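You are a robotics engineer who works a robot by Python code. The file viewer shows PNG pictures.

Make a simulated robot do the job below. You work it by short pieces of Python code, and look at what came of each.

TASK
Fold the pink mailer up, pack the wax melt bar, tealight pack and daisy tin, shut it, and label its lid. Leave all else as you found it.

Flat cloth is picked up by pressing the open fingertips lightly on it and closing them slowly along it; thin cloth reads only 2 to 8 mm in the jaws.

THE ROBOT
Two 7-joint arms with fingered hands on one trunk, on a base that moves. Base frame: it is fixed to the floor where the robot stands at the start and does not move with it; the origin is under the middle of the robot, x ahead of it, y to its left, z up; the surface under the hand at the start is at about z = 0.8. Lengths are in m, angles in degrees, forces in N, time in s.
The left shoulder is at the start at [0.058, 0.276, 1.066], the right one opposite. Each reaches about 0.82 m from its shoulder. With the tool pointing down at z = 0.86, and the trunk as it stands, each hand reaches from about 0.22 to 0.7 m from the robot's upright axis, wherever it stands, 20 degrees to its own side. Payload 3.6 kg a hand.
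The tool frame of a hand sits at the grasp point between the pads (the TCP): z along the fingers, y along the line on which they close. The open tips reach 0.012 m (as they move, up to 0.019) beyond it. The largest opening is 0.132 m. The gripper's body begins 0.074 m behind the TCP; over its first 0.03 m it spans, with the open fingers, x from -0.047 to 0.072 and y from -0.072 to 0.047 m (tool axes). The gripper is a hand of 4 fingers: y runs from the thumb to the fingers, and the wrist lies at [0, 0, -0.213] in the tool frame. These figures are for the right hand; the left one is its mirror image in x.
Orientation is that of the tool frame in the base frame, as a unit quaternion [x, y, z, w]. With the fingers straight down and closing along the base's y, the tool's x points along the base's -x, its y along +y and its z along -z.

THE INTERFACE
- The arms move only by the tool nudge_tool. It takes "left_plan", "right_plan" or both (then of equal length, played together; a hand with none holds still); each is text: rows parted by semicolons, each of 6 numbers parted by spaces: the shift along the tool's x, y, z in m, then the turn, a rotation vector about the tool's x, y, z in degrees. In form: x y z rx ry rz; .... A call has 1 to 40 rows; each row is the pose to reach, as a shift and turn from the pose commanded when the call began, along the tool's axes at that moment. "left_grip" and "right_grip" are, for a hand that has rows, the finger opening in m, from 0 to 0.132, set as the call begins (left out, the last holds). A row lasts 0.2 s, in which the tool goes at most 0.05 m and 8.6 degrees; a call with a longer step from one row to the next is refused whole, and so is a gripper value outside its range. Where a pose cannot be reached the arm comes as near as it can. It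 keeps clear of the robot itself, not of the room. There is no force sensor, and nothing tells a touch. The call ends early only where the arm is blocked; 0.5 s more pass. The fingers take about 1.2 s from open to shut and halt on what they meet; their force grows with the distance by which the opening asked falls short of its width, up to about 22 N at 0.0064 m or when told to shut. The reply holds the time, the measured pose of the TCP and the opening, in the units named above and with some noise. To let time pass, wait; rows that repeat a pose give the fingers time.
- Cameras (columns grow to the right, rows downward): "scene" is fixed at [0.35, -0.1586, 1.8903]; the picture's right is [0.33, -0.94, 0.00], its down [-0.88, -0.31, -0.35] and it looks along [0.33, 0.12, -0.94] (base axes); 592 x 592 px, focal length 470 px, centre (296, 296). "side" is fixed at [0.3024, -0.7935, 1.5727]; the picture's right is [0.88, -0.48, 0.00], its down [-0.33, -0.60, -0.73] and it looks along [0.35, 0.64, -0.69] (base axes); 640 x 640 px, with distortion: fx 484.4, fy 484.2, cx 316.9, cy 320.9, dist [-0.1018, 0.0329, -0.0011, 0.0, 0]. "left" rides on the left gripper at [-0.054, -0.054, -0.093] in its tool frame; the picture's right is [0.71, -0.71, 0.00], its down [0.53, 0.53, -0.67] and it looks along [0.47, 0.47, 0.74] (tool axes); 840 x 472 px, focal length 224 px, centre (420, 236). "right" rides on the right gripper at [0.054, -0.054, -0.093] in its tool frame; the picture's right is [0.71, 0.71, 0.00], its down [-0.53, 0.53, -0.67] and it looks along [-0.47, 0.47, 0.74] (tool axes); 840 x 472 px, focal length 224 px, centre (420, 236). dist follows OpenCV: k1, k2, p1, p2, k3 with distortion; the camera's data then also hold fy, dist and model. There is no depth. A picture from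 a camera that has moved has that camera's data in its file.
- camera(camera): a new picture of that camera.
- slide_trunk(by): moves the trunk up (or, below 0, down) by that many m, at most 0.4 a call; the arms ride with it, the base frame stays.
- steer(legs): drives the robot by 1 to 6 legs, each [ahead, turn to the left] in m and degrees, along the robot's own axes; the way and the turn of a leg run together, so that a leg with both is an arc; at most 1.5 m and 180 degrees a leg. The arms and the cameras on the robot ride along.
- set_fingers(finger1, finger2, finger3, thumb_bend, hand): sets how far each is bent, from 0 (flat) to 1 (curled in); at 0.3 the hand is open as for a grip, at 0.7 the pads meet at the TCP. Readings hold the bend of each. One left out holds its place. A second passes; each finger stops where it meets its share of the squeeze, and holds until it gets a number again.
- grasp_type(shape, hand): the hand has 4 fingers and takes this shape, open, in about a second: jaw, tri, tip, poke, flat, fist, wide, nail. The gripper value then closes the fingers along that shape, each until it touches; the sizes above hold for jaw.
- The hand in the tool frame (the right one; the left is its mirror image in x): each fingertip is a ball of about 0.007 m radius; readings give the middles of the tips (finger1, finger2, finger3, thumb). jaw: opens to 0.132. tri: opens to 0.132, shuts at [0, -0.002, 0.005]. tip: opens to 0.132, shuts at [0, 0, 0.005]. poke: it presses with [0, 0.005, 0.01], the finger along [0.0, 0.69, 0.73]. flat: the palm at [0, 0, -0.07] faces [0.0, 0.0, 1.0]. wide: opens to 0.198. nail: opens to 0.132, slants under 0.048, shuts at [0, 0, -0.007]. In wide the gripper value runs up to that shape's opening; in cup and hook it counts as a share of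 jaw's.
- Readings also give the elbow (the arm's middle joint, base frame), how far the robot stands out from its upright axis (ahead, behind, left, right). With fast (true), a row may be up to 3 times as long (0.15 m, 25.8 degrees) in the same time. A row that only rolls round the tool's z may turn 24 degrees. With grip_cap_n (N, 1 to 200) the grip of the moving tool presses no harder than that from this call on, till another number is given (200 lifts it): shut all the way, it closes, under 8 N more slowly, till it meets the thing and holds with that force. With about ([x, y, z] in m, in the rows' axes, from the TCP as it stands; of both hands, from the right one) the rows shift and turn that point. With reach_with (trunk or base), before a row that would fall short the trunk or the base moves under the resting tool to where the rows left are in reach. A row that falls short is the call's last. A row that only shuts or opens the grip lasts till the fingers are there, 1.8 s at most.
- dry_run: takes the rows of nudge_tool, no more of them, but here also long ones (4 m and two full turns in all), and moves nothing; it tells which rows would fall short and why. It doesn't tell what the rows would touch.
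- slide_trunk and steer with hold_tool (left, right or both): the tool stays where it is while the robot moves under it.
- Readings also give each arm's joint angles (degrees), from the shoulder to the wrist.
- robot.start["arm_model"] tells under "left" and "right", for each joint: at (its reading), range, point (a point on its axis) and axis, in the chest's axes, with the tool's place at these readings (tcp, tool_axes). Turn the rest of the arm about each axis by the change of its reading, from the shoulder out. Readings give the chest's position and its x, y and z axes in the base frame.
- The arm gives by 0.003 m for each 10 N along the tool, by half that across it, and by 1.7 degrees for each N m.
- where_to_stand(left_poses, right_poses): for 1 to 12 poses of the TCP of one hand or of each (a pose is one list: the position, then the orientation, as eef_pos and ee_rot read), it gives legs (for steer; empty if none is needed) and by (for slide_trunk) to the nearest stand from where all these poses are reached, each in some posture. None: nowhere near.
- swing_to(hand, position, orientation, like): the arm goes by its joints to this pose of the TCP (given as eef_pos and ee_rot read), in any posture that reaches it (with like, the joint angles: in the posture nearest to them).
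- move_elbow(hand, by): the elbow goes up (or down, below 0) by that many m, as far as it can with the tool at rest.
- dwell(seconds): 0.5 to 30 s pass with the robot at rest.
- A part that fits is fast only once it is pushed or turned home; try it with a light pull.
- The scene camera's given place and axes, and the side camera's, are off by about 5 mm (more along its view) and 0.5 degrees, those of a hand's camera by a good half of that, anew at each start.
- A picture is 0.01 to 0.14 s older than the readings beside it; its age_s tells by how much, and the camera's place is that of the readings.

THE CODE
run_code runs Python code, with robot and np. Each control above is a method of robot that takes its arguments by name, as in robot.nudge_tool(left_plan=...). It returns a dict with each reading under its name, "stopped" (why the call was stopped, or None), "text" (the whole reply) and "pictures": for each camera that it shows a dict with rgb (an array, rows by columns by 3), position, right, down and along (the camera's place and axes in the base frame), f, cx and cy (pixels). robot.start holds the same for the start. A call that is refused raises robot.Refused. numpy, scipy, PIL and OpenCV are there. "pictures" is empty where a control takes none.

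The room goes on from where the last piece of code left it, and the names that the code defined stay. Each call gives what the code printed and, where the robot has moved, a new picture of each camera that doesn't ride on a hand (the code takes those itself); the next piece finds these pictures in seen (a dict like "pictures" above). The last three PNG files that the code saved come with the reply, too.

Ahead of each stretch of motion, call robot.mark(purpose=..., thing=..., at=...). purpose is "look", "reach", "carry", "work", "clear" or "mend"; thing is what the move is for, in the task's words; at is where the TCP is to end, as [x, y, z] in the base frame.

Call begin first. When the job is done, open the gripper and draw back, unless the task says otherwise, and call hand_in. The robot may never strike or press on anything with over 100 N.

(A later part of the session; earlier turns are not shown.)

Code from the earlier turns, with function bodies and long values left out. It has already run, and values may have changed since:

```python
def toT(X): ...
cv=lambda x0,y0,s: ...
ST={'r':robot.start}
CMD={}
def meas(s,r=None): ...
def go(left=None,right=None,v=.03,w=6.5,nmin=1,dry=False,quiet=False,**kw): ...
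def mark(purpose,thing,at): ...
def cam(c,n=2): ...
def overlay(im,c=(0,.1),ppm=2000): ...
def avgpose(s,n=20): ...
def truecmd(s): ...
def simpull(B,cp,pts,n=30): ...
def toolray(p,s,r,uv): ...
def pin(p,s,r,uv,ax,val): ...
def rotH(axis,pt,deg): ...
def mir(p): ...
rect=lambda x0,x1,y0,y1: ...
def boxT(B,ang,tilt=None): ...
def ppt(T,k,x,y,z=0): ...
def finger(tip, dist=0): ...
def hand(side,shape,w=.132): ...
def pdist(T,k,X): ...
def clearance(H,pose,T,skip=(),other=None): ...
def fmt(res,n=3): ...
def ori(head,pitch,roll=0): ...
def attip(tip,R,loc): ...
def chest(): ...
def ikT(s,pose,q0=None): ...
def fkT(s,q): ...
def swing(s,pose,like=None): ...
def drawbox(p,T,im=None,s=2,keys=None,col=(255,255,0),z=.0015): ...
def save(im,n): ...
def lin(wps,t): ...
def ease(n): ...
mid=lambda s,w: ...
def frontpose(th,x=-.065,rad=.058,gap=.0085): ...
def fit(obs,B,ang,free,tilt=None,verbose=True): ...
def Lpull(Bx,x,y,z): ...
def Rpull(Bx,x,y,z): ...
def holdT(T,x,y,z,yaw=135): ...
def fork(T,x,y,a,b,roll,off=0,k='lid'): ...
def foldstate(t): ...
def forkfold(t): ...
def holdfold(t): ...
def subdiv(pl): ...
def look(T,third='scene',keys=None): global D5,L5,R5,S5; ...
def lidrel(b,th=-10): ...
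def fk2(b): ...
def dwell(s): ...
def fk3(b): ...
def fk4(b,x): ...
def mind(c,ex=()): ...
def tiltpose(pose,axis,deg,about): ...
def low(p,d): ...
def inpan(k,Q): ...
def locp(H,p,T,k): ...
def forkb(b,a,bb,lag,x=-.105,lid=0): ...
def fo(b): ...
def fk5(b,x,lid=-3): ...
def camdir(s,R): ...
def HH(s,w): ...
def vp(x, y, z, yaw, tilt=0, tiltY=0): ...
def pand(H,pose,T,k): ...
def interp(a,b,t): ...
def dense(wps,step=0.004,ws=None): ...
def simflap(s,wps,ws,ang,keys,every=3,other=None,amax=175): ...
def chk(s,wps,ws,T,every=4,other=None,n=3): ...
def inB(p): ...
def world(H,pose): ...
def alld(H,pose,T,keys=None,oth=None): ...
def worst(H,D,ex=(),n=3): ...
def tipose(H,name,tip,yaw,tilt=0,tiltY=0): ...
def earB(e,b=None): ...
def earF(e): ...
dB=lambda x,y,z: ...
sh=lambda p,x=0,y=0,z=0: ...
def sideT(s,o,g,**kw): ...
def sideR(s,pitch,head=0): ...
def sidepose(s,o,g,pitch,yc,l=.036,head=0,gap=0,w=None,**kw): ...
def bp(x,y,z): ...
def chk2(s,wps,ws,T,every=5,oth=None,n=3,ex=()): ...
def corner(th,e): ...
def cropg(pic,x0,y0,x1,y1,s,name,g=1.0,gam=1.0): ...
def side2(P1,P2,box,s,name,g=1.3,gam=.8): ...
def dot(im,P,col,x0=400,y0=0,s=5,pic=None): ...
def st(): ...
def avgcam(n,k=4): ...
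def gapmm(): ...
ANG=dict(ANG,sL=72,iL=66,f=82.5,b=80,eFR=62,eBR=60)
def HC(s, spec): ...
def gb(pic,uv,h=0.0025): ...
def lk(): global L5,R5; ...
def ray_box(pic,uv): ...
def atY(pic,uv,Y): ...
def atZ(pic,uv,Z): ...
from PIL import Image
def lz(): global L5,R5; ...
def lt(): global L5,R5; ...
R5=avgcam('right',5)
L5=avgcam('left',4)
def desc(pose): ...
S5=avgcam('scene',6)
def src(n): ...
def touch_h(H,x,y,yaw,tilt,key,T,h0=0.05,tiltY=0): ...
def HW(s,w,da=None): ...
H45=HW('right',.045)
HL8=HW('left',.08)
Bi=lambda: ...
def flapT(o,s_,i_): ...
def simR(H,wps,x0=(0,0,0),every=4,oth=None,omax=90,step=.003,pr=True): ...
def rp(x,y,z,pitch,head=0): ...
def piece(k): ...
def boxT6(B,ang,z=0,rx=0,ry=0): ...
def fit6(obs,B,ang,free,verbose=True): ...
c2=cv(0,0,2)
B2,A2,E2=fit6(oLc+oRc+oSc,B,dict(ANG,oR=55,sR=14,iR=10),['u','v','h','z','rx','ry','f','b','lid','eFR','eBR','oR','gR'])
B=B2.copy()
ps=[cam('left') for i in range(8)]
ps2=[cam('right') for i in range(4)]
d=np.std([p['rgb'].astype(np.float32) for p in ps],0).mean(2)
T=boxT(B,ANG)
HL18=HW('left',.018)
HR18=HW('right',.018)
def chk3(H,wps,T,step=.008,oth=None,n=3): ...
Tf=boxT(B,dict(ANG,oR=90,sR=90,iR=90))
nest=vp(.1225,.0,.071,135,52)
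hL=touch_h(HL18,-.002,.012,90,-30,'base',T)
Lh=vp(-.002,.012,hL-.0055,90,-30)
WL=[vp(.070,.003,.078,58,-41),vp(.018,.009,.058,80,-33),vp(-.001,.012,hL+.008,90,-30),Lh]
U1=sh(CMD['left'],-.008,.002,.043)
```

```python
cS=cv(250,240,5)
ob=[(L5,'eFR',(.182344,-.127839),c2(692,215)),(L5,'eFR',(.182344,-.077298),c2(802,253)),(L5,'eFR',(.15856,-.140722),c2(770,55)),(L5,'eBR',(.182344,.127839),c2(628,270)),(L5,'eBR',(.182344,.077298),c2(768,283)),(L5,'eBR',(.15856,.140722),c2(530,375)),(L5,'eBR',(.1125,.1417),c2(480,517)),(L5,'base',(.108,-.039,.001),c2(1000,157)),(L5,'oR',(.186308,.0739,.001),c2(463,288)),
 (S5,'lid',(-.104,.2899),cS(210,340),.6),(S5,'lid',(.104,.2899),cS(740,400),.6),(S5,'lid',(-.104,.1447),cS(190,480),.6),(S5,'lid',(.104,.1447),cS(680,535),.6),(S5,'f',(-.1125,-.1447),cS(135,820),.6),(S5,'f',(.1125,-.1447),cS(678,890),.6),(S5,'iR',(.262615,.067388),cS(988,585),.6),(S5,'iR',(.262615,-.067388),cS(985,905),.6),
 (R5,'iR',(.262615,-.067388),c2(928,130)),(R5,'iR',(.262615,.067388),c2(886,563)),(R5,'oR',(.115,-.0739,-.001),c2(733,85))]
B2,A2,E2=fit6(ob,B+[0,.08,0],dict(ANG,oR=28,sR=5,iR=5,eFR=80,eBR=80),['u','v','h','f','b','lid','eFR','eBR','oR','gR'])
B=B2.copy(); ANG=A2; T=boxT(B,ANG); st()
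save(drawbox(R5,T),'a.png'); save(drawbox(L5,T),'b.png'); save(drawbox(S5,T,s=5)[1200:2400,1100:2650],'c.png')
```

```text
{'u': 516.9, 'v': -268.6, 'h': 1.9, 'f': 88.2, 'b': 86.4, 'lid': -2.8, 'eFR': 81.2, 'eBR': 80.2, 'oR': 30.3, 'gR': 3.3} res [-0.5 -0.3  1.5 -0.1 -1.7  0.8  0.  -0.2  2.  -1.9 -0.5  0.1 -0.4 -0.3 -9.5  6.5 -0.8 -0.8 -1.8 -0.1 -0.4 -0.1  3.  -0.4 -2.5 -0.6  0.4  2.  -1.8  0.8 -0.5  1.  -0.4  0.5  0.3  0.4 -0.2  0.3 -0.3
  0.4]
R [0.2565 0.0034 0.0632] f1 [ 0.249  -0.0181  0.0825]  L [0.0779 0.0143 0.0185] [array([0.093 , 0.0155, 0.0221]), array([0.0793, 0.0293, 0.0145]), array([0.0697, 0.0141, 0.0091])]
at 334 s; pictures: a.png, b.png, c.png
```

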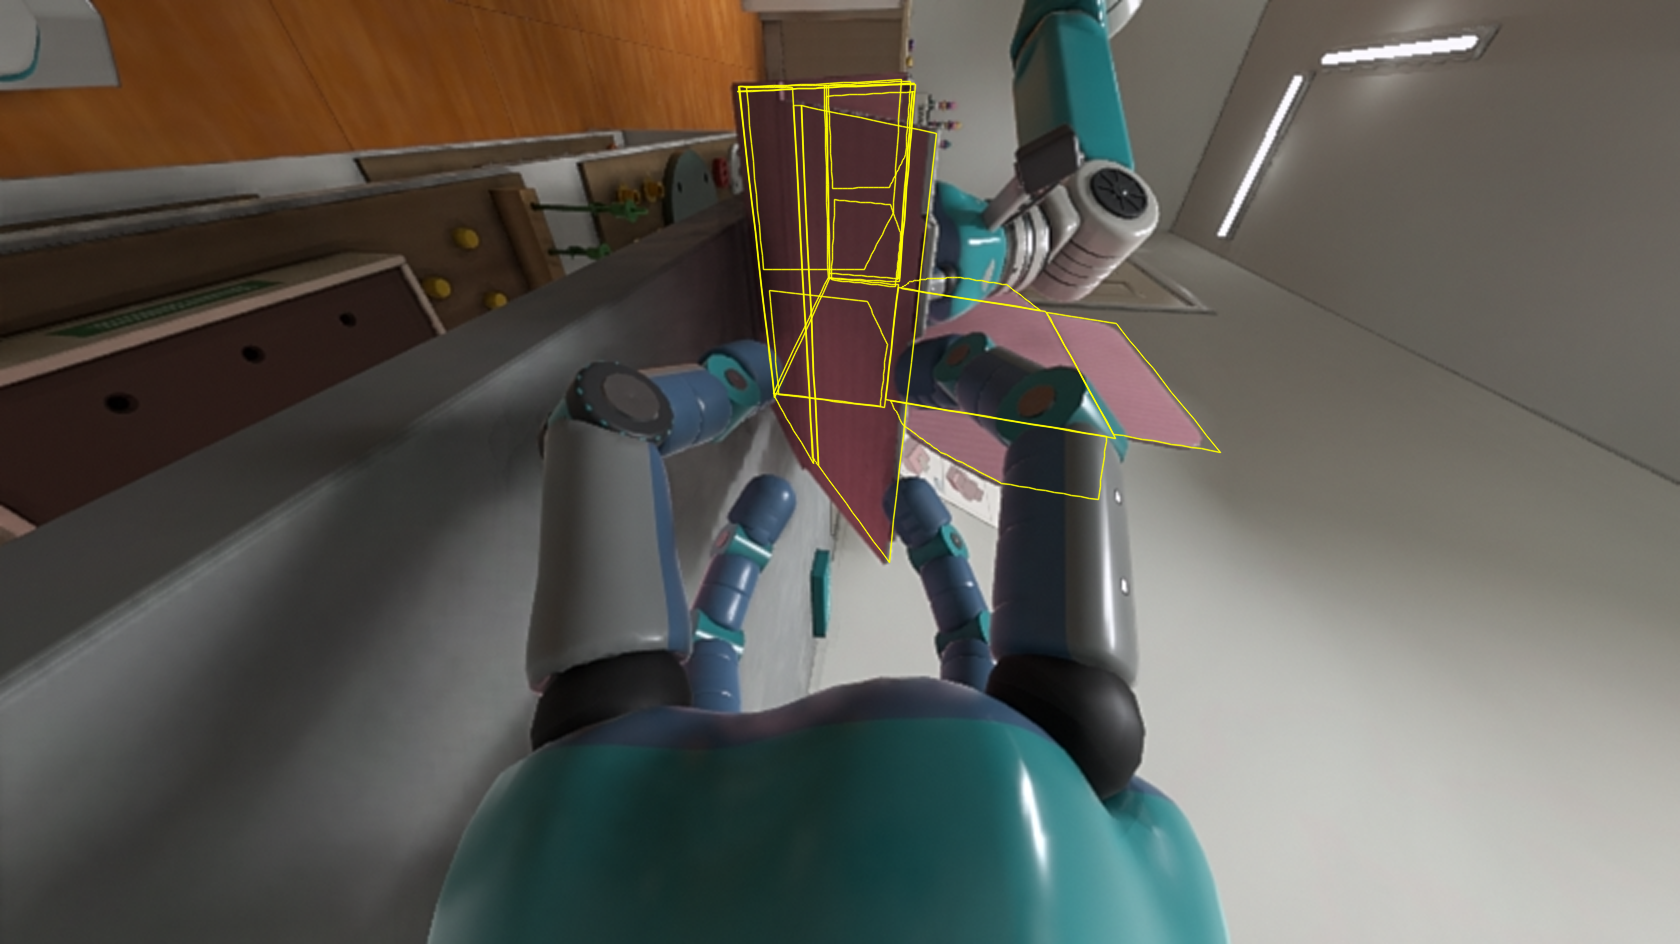

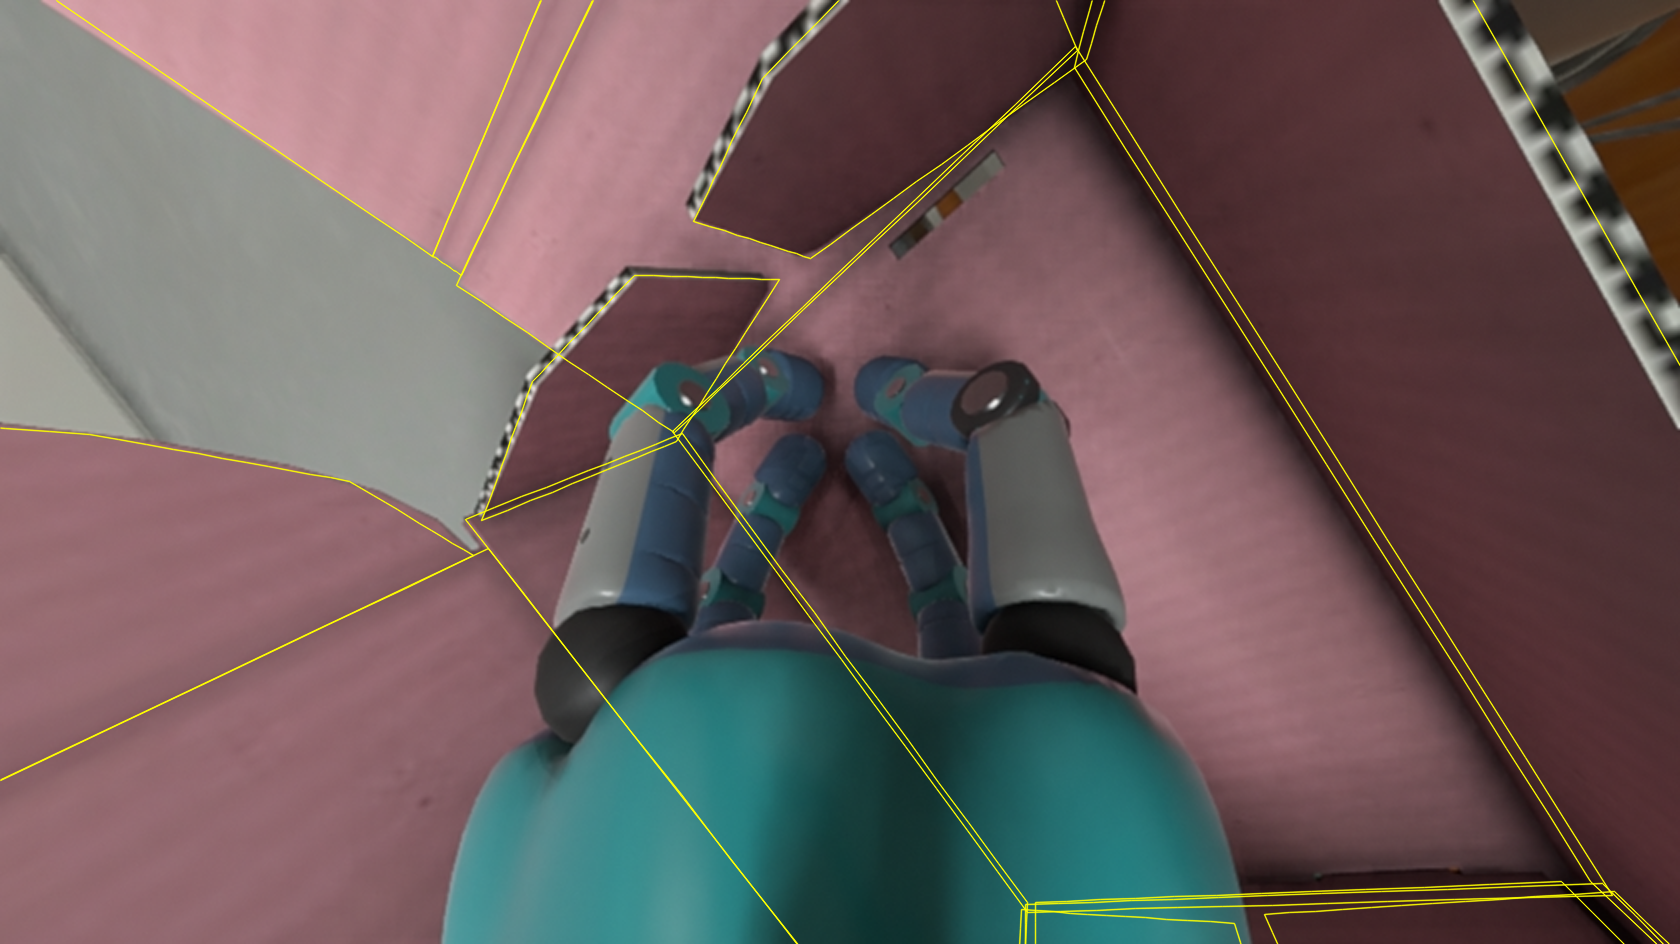

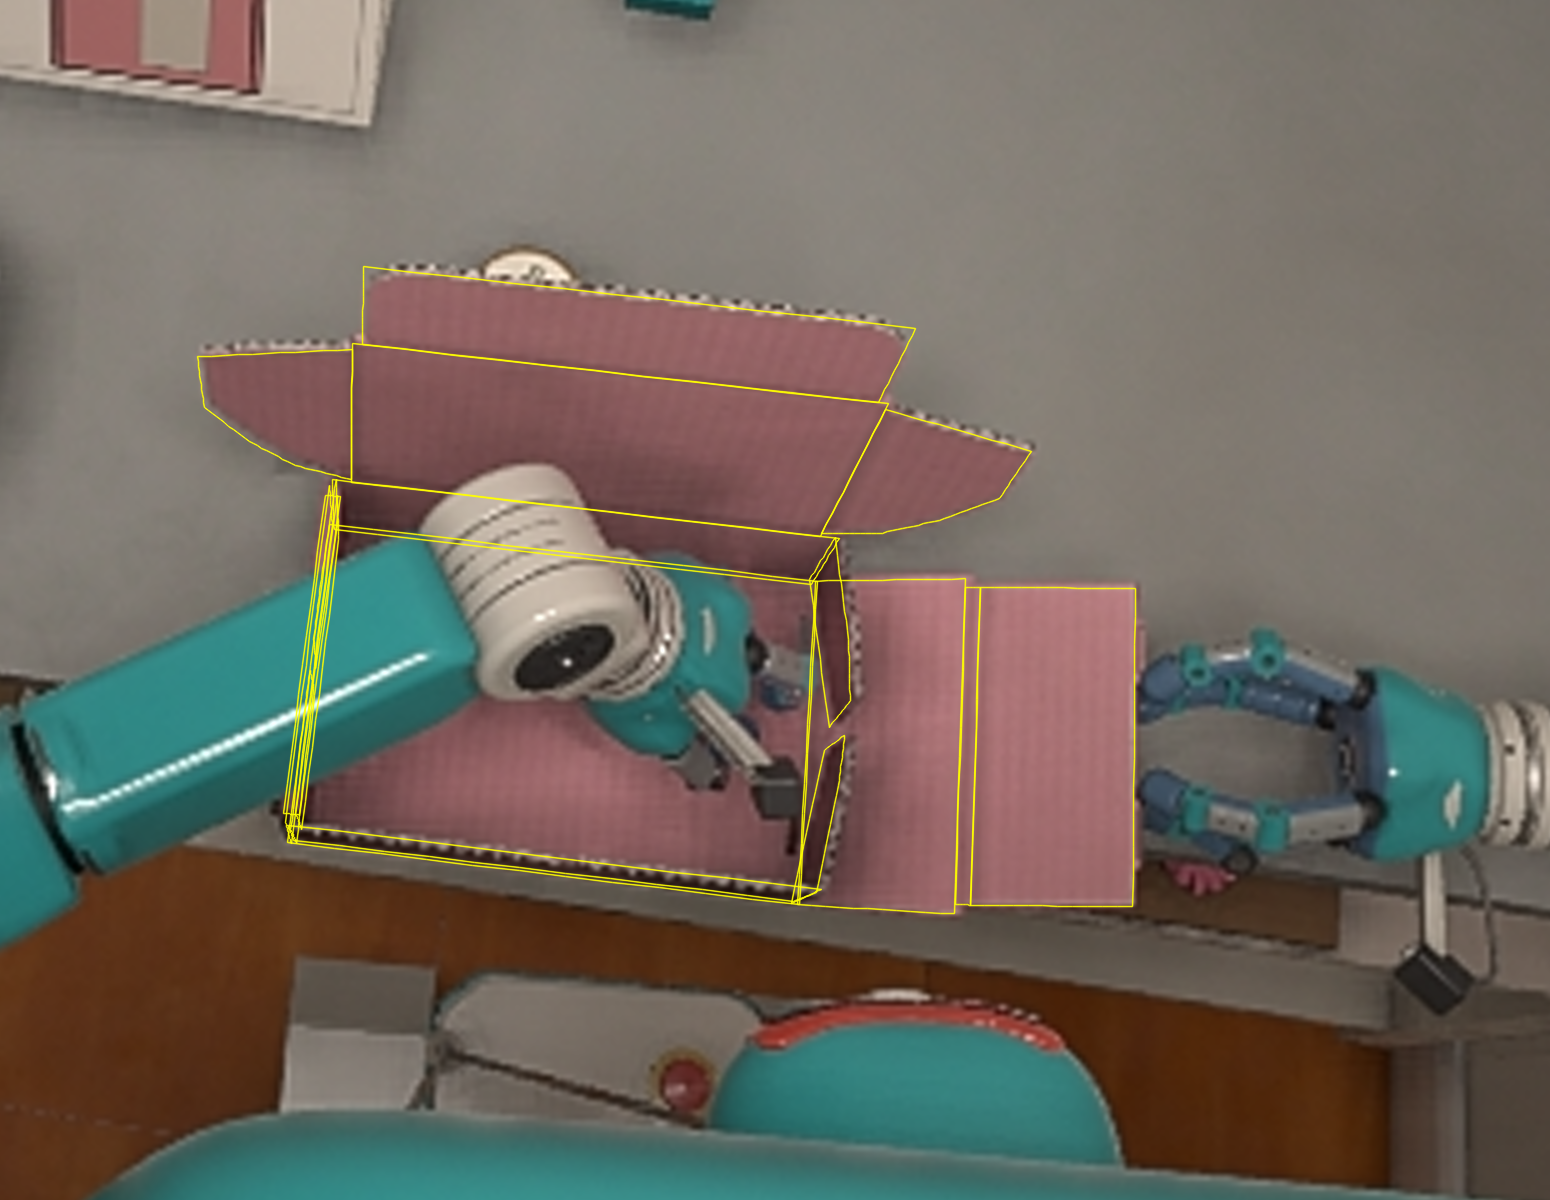

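```python
ANG.update(b=85.5,lid=-2,f=87.5); T=boxT(B,ANG)
hL=touch_h(HL18,-.002,.010,90,-30,'base',T)
Lh=vp(-.002,.010,hL-.008,90,-30)
WL=[vp(.070,.013,hL+.012,90,-30),vp(.035,.011,hL+.018,90,-30),vp(.001,.010,hL+.009,90,-30),Lh]
chk3(HL18,WL,T,.03)
Rr0=rp(.258,.002,.050,10,0)
print(worst(H45,alld(H45,Rr0,T),n=3))
PB=[rp(.240,.002,.049,10,0),rp(.214,.002,.052,10,0)]
o=simR(H45,[Rr0]+PB,x0=(30,2,2),every=3)
mark('mend','floor of the pink mailer, to hold it again after it slid',Lh[0])
r=go(left=WL,right=[rp(.260,.003,.058,9,0),Rr0],v=.018); st()
```

```text
0.50 [0.052 0.012 0.037] [(15, 'f2p', 'b'), (15, 'f3tip', 'base'), (16, 'f2p', 'lid')]
1.00 [0.035 0.011 0.04 ] [(16, 'f2p', 'b'), (17, 'f2p', 'lid'), (18, 'f3tip', 'base')]
1.50 [0.018 0.01  0.036] [(13, 'f3tip', 'base'), (16, 'f2p', 'b'), (16, 'f3tip', 'table')]
2.00 [0.001 0.01  0.031] [(9, 'f3tip', 'base'), (12, 'f3tip', 'table'), (17, 'f2p', 'b')]
3.00 [-0.002  0.01   0.014] [(-8, 'f3tip', 'base'), (-5, 'f3tip', 'table'), (12, 'palm', 'iL')]
[(5, 'f1tip', 'iR'), (11, 'f3p', 'table'), (64, 'f1tip', 'sR')]
0.14 [0.255 0.002 0.05 ] [24.  7.  6.] f1tip@iR(70,-19) f2tip@iR(70,23) | [(11, 'f3p', 'table'), (112, 'f2tip', 'wR')] 
0.57 [0.248 0.002 0.049] [21. 12. 11.] f1tip@iR(64,-19) f2tip@iR(64,23) | [(11, 'f3p', 'table'), (106, 'f2tip', 'wR')] 
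1.00 [0.24  0.002 0.049] [23. 13. 11.] f1tip@iR(57,-19) f2tip@iR(57,23) | [(10, 'f3p', 'table'), (100, 'f2m', 'wR')] 
1.33 [0.231 0.002 0.05 ] [26. 13. 12.] f1tip@iR(50,-19) f2tip@iR(50,23) | [(11, 'f3p', 'table'), (91, 'f2tip', 'eBR')] 
1.67 [0.223 0.002 0.051] [29. 13. 12.] f1tip@iR(43,-19) f2tip@iR(43,23) | [(12, 'f3p', 'table'), (83, 'f2tip', 'eBR')] 
2.00 [0.214 0.002 0.052] [32. 15. 13.] f1tip@iR(36,-19) f2tip@iR(36,23) | [(13, 'f3p', 'table'), (74, 'f2tip', 'eBR')] 
TEXT ["left joints allow a turn about the tool's z of: [360.0, -160.0]", "right joints allow a turn about the tool's z of: [260.0, -110.0]"]
left p [ 0.5261 -0.2651  0.8171] err mm [-0.7  1.1  2.8] rot err [-0.  -0.2  0.2] w 0.0171 q [20.6, 31.4, -51.3, 103.0, 53.8, -65.8, 49.9] elbow [0.332 0.058 1.028]
right p [ 0.5286 -0.5265  0.8489] err mm [ 1.1 -0.2 -1.1] rot err [0.1 0.1 0.1] w 0.0446 q [2.7, 38.4, -32.3, 81.1, 127.1, -64.9, -67.5] elbow [ 0.298 -0.826  1.025]
R [0.2582 0.0031 0.0489] f1 [ 0.2497 -0.0183  0.0678]  L [-0.0031  0.0093  0.0171] [array([0.012 , 0.0099, 0.0208]), array([-0.0011,  0.0242,  0.0131]), array([-0.0112,  0.0089,  0.0094])]
at 336 s; pictures: scene, side
```

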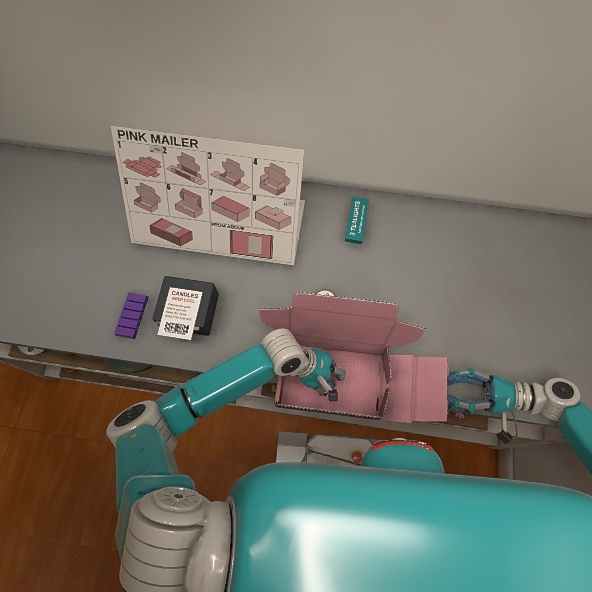

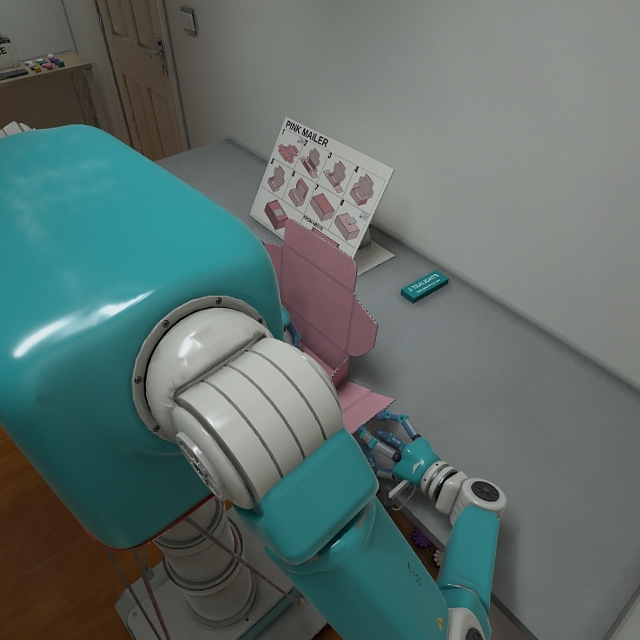

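```python
Lb=avgcam('left',3); Sb=avgcam('scene',4)
PB=[rp(.236,.002,.049,10,0),rp(.203,.002,.054,10,0)]
mark('work','right side wall of the pink mailer',PB[-1][0])
r=go(right=PB,v=.012); st()
La=avgcam('left',3); Ra=avgcam('right',3); Sa=avgcam('scene',4)
def side2(pa,pb,x0,y0,x1,y1,s,name,g=1.2,gam=.85):
    ims=[]
    for p in(pa,pb):
        cropg(p,x0,y0,x1,y1,s,name,g,gam); ims.append(np.array(Image.open(name)))
    Image.fromarray(np.concatenate(ims,1)).save(name)
side2(Lb,La,130,0,400,260,3,'a.png')
side2(Sb,Sa,350,330,470,430,7,'c.png')
T=boxT(B,dict(ANG,oR=40,sR=13,iR=11)); save(drawbox(Ra,T),'b.png')
```

```text
TEXT ["right joints allow a turn about the tool's z of: [260.0, -110.0]"]
right p [ 0.5256 -0.4725  0.853 ] err mm [-0.  -1.1 -1. ] rot err [0.1 0.1 0.1] w 0.0438 q [3.9, 34.2, -35.2, 84.8, 122.4, -58.6, -62.9] elbow [ 0.303 -0.806  1.016]
R [0.2041 0.0019 0.053 ] f1 [ 0.1956 -0.0195  0.0719]  L [-0.0011  0.0091  0.0186] [array([0.014 , 0.0096, 0.0223]), array([0.001 , 0.024 , 0.0146]), array([-0.0101,  0.009 ,  0.0088])]
at 337 s; pictures: scene, side, a.png, c.png, b.png
```

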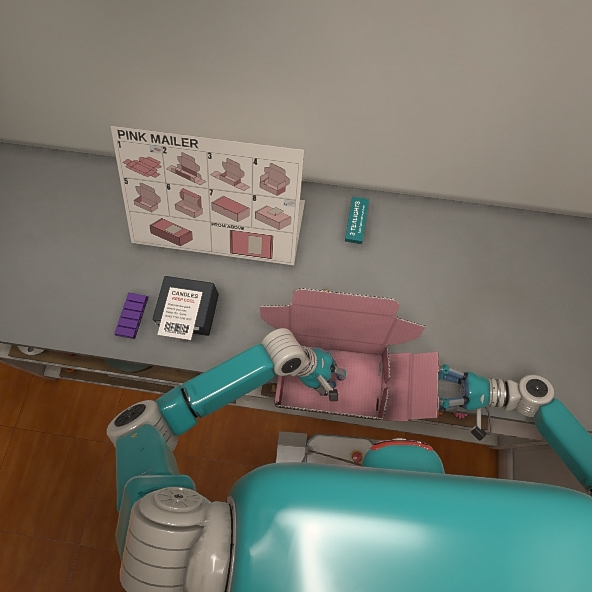

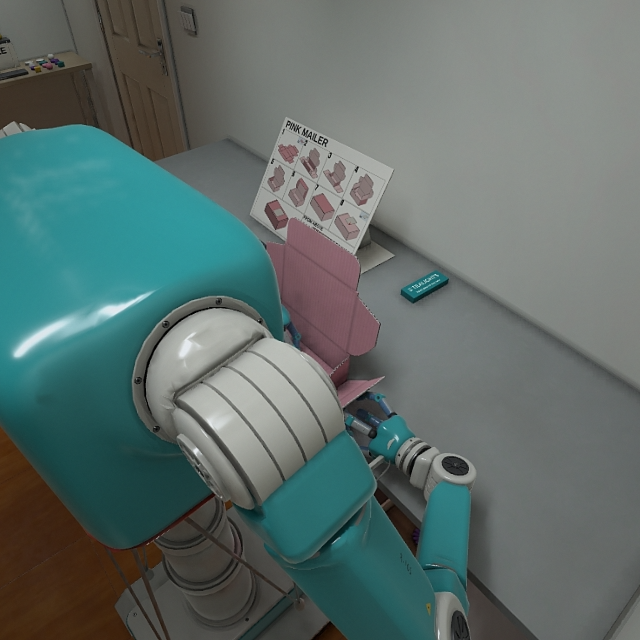

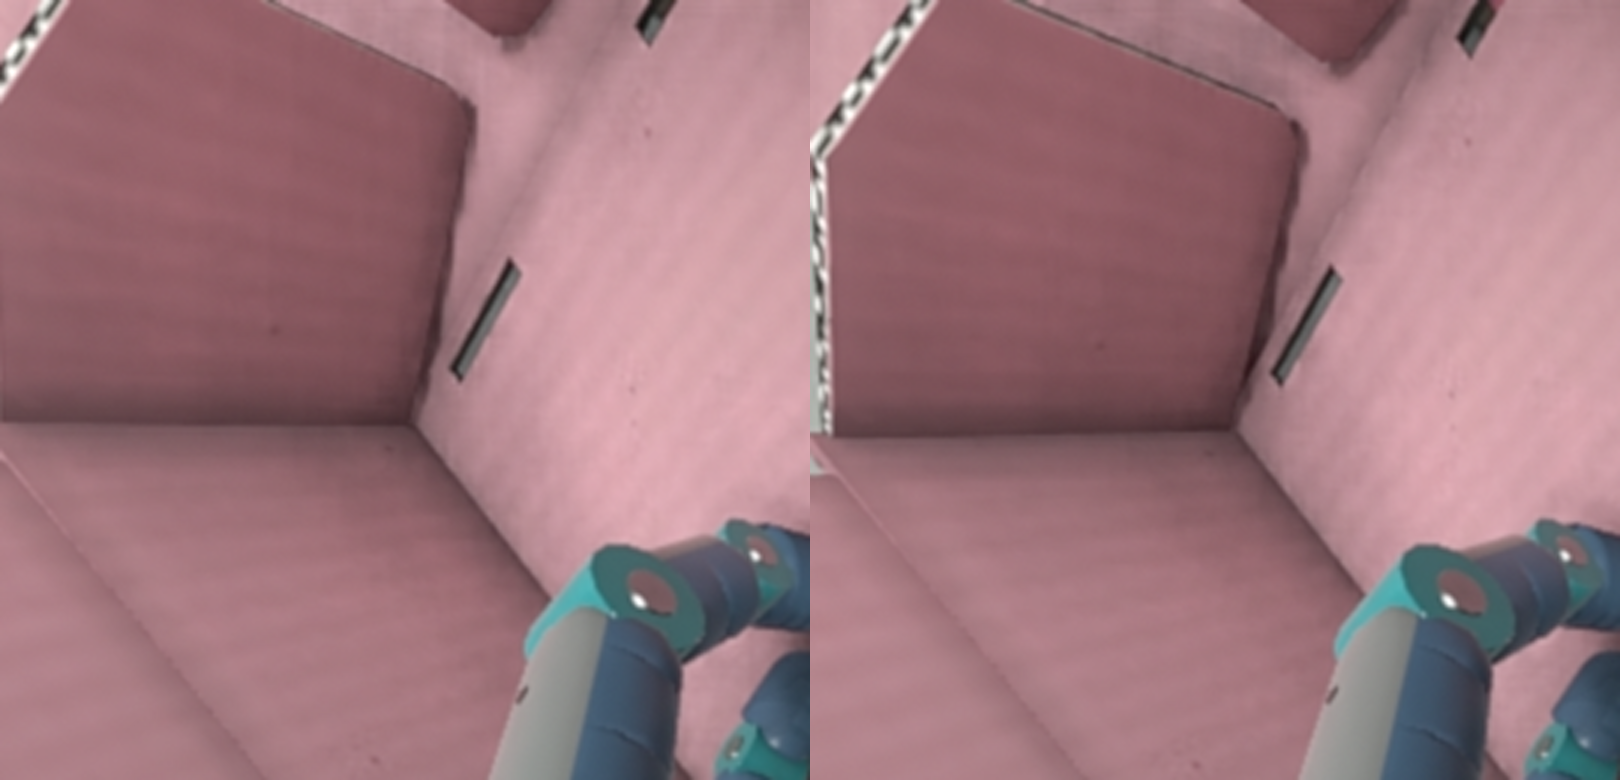

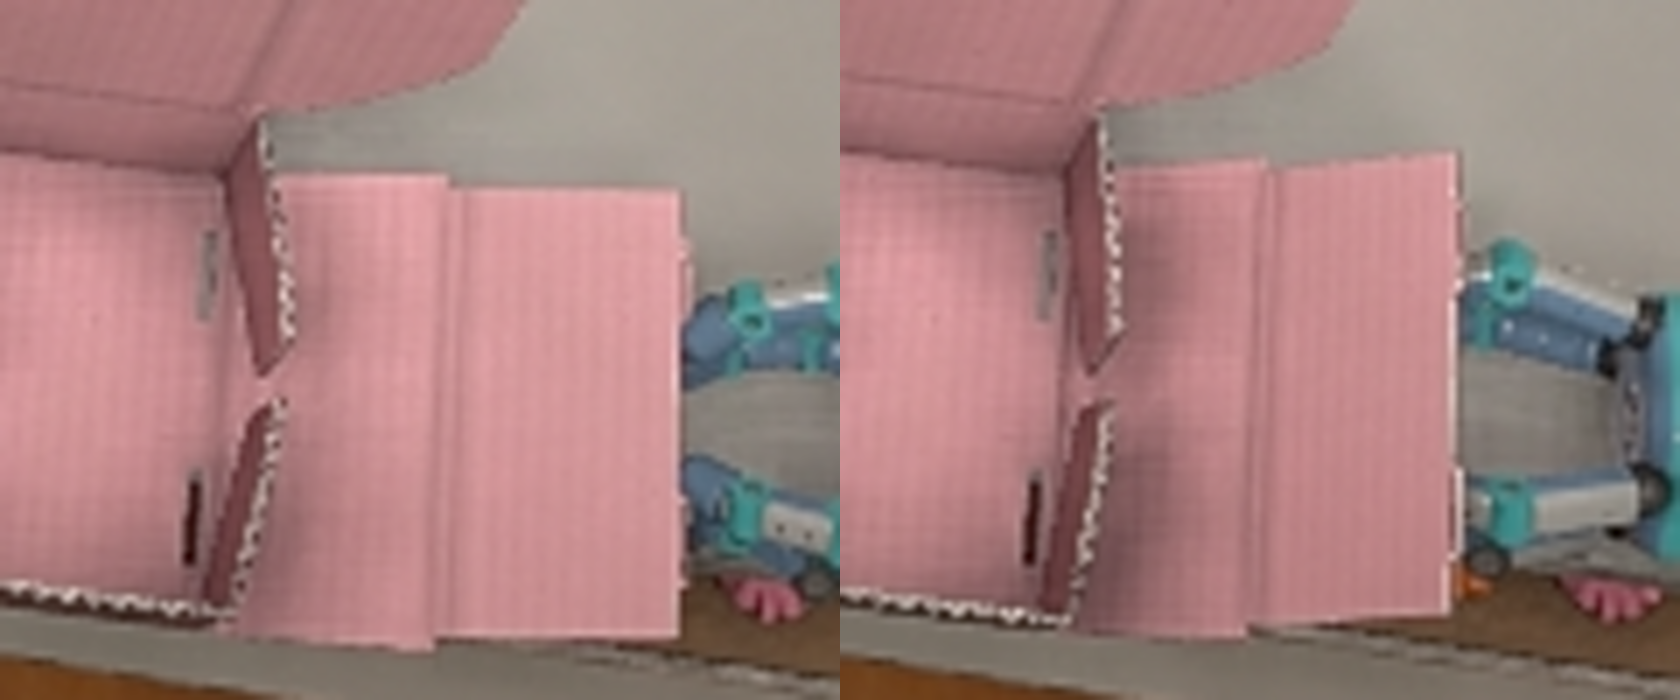

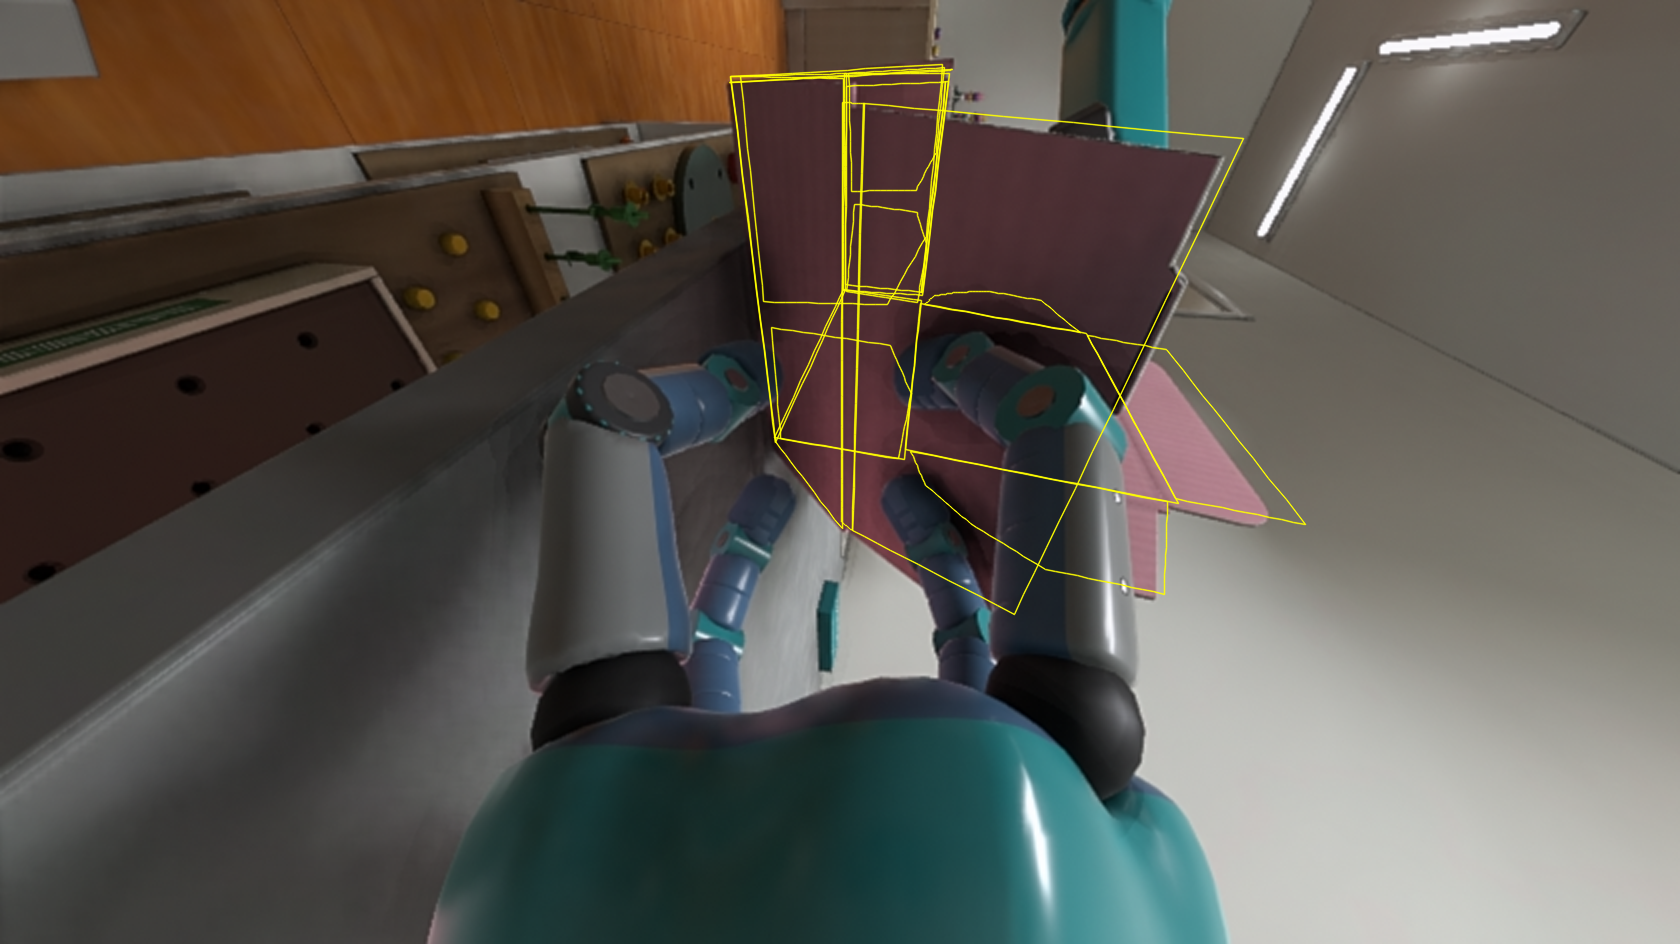

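```python
Lb,Sb=La,Sa
PB=[rp(.183,.002,.060,10,0),rp(.164,.002,.068,11,0)]
r=go(right=PB,v=.009); st()
La=avgcam('left',3); Ra=avgcam('right',3); Sa=avgcam('scene',4)
side2(Lb,La,130,0,400,260,3,'a.png')
side2(Sb,Sa,350,330,470,430,7,'c.png')
T=boxT(B,dict(ANG,oR=64,sR=14,iR=10)); save(drawbox(Ra,T),'b.png')
```

```text
TEXT ["right joints allow a turn about the tool's z of: [250.0, -120.0]"]
right p [ 0.5253 -0.4334  0.8679] err mm [ 1.  -1.  -0.1] rot err [ 0.2 -0.2  0. ] w 0.0444 q [5.6, 33.4, -39.2, 90.2, 118.9, -51.7, -57.1] elbow [ 0.311 -0.804  1.015]
R [0.165  0.003  0.0679] f1 [ 0.1562 -0.0186  0.0866]  L [-0.0007  0.009   0.0211] [array([0.0144, 0.0095, 0.0248]), array([0.0014, 0.0239, 0.0172]), array([-0.0101,  0.0083,  0.0099])]
at 339 s; pictures: scene, side, a.png, c.png, b.png
```

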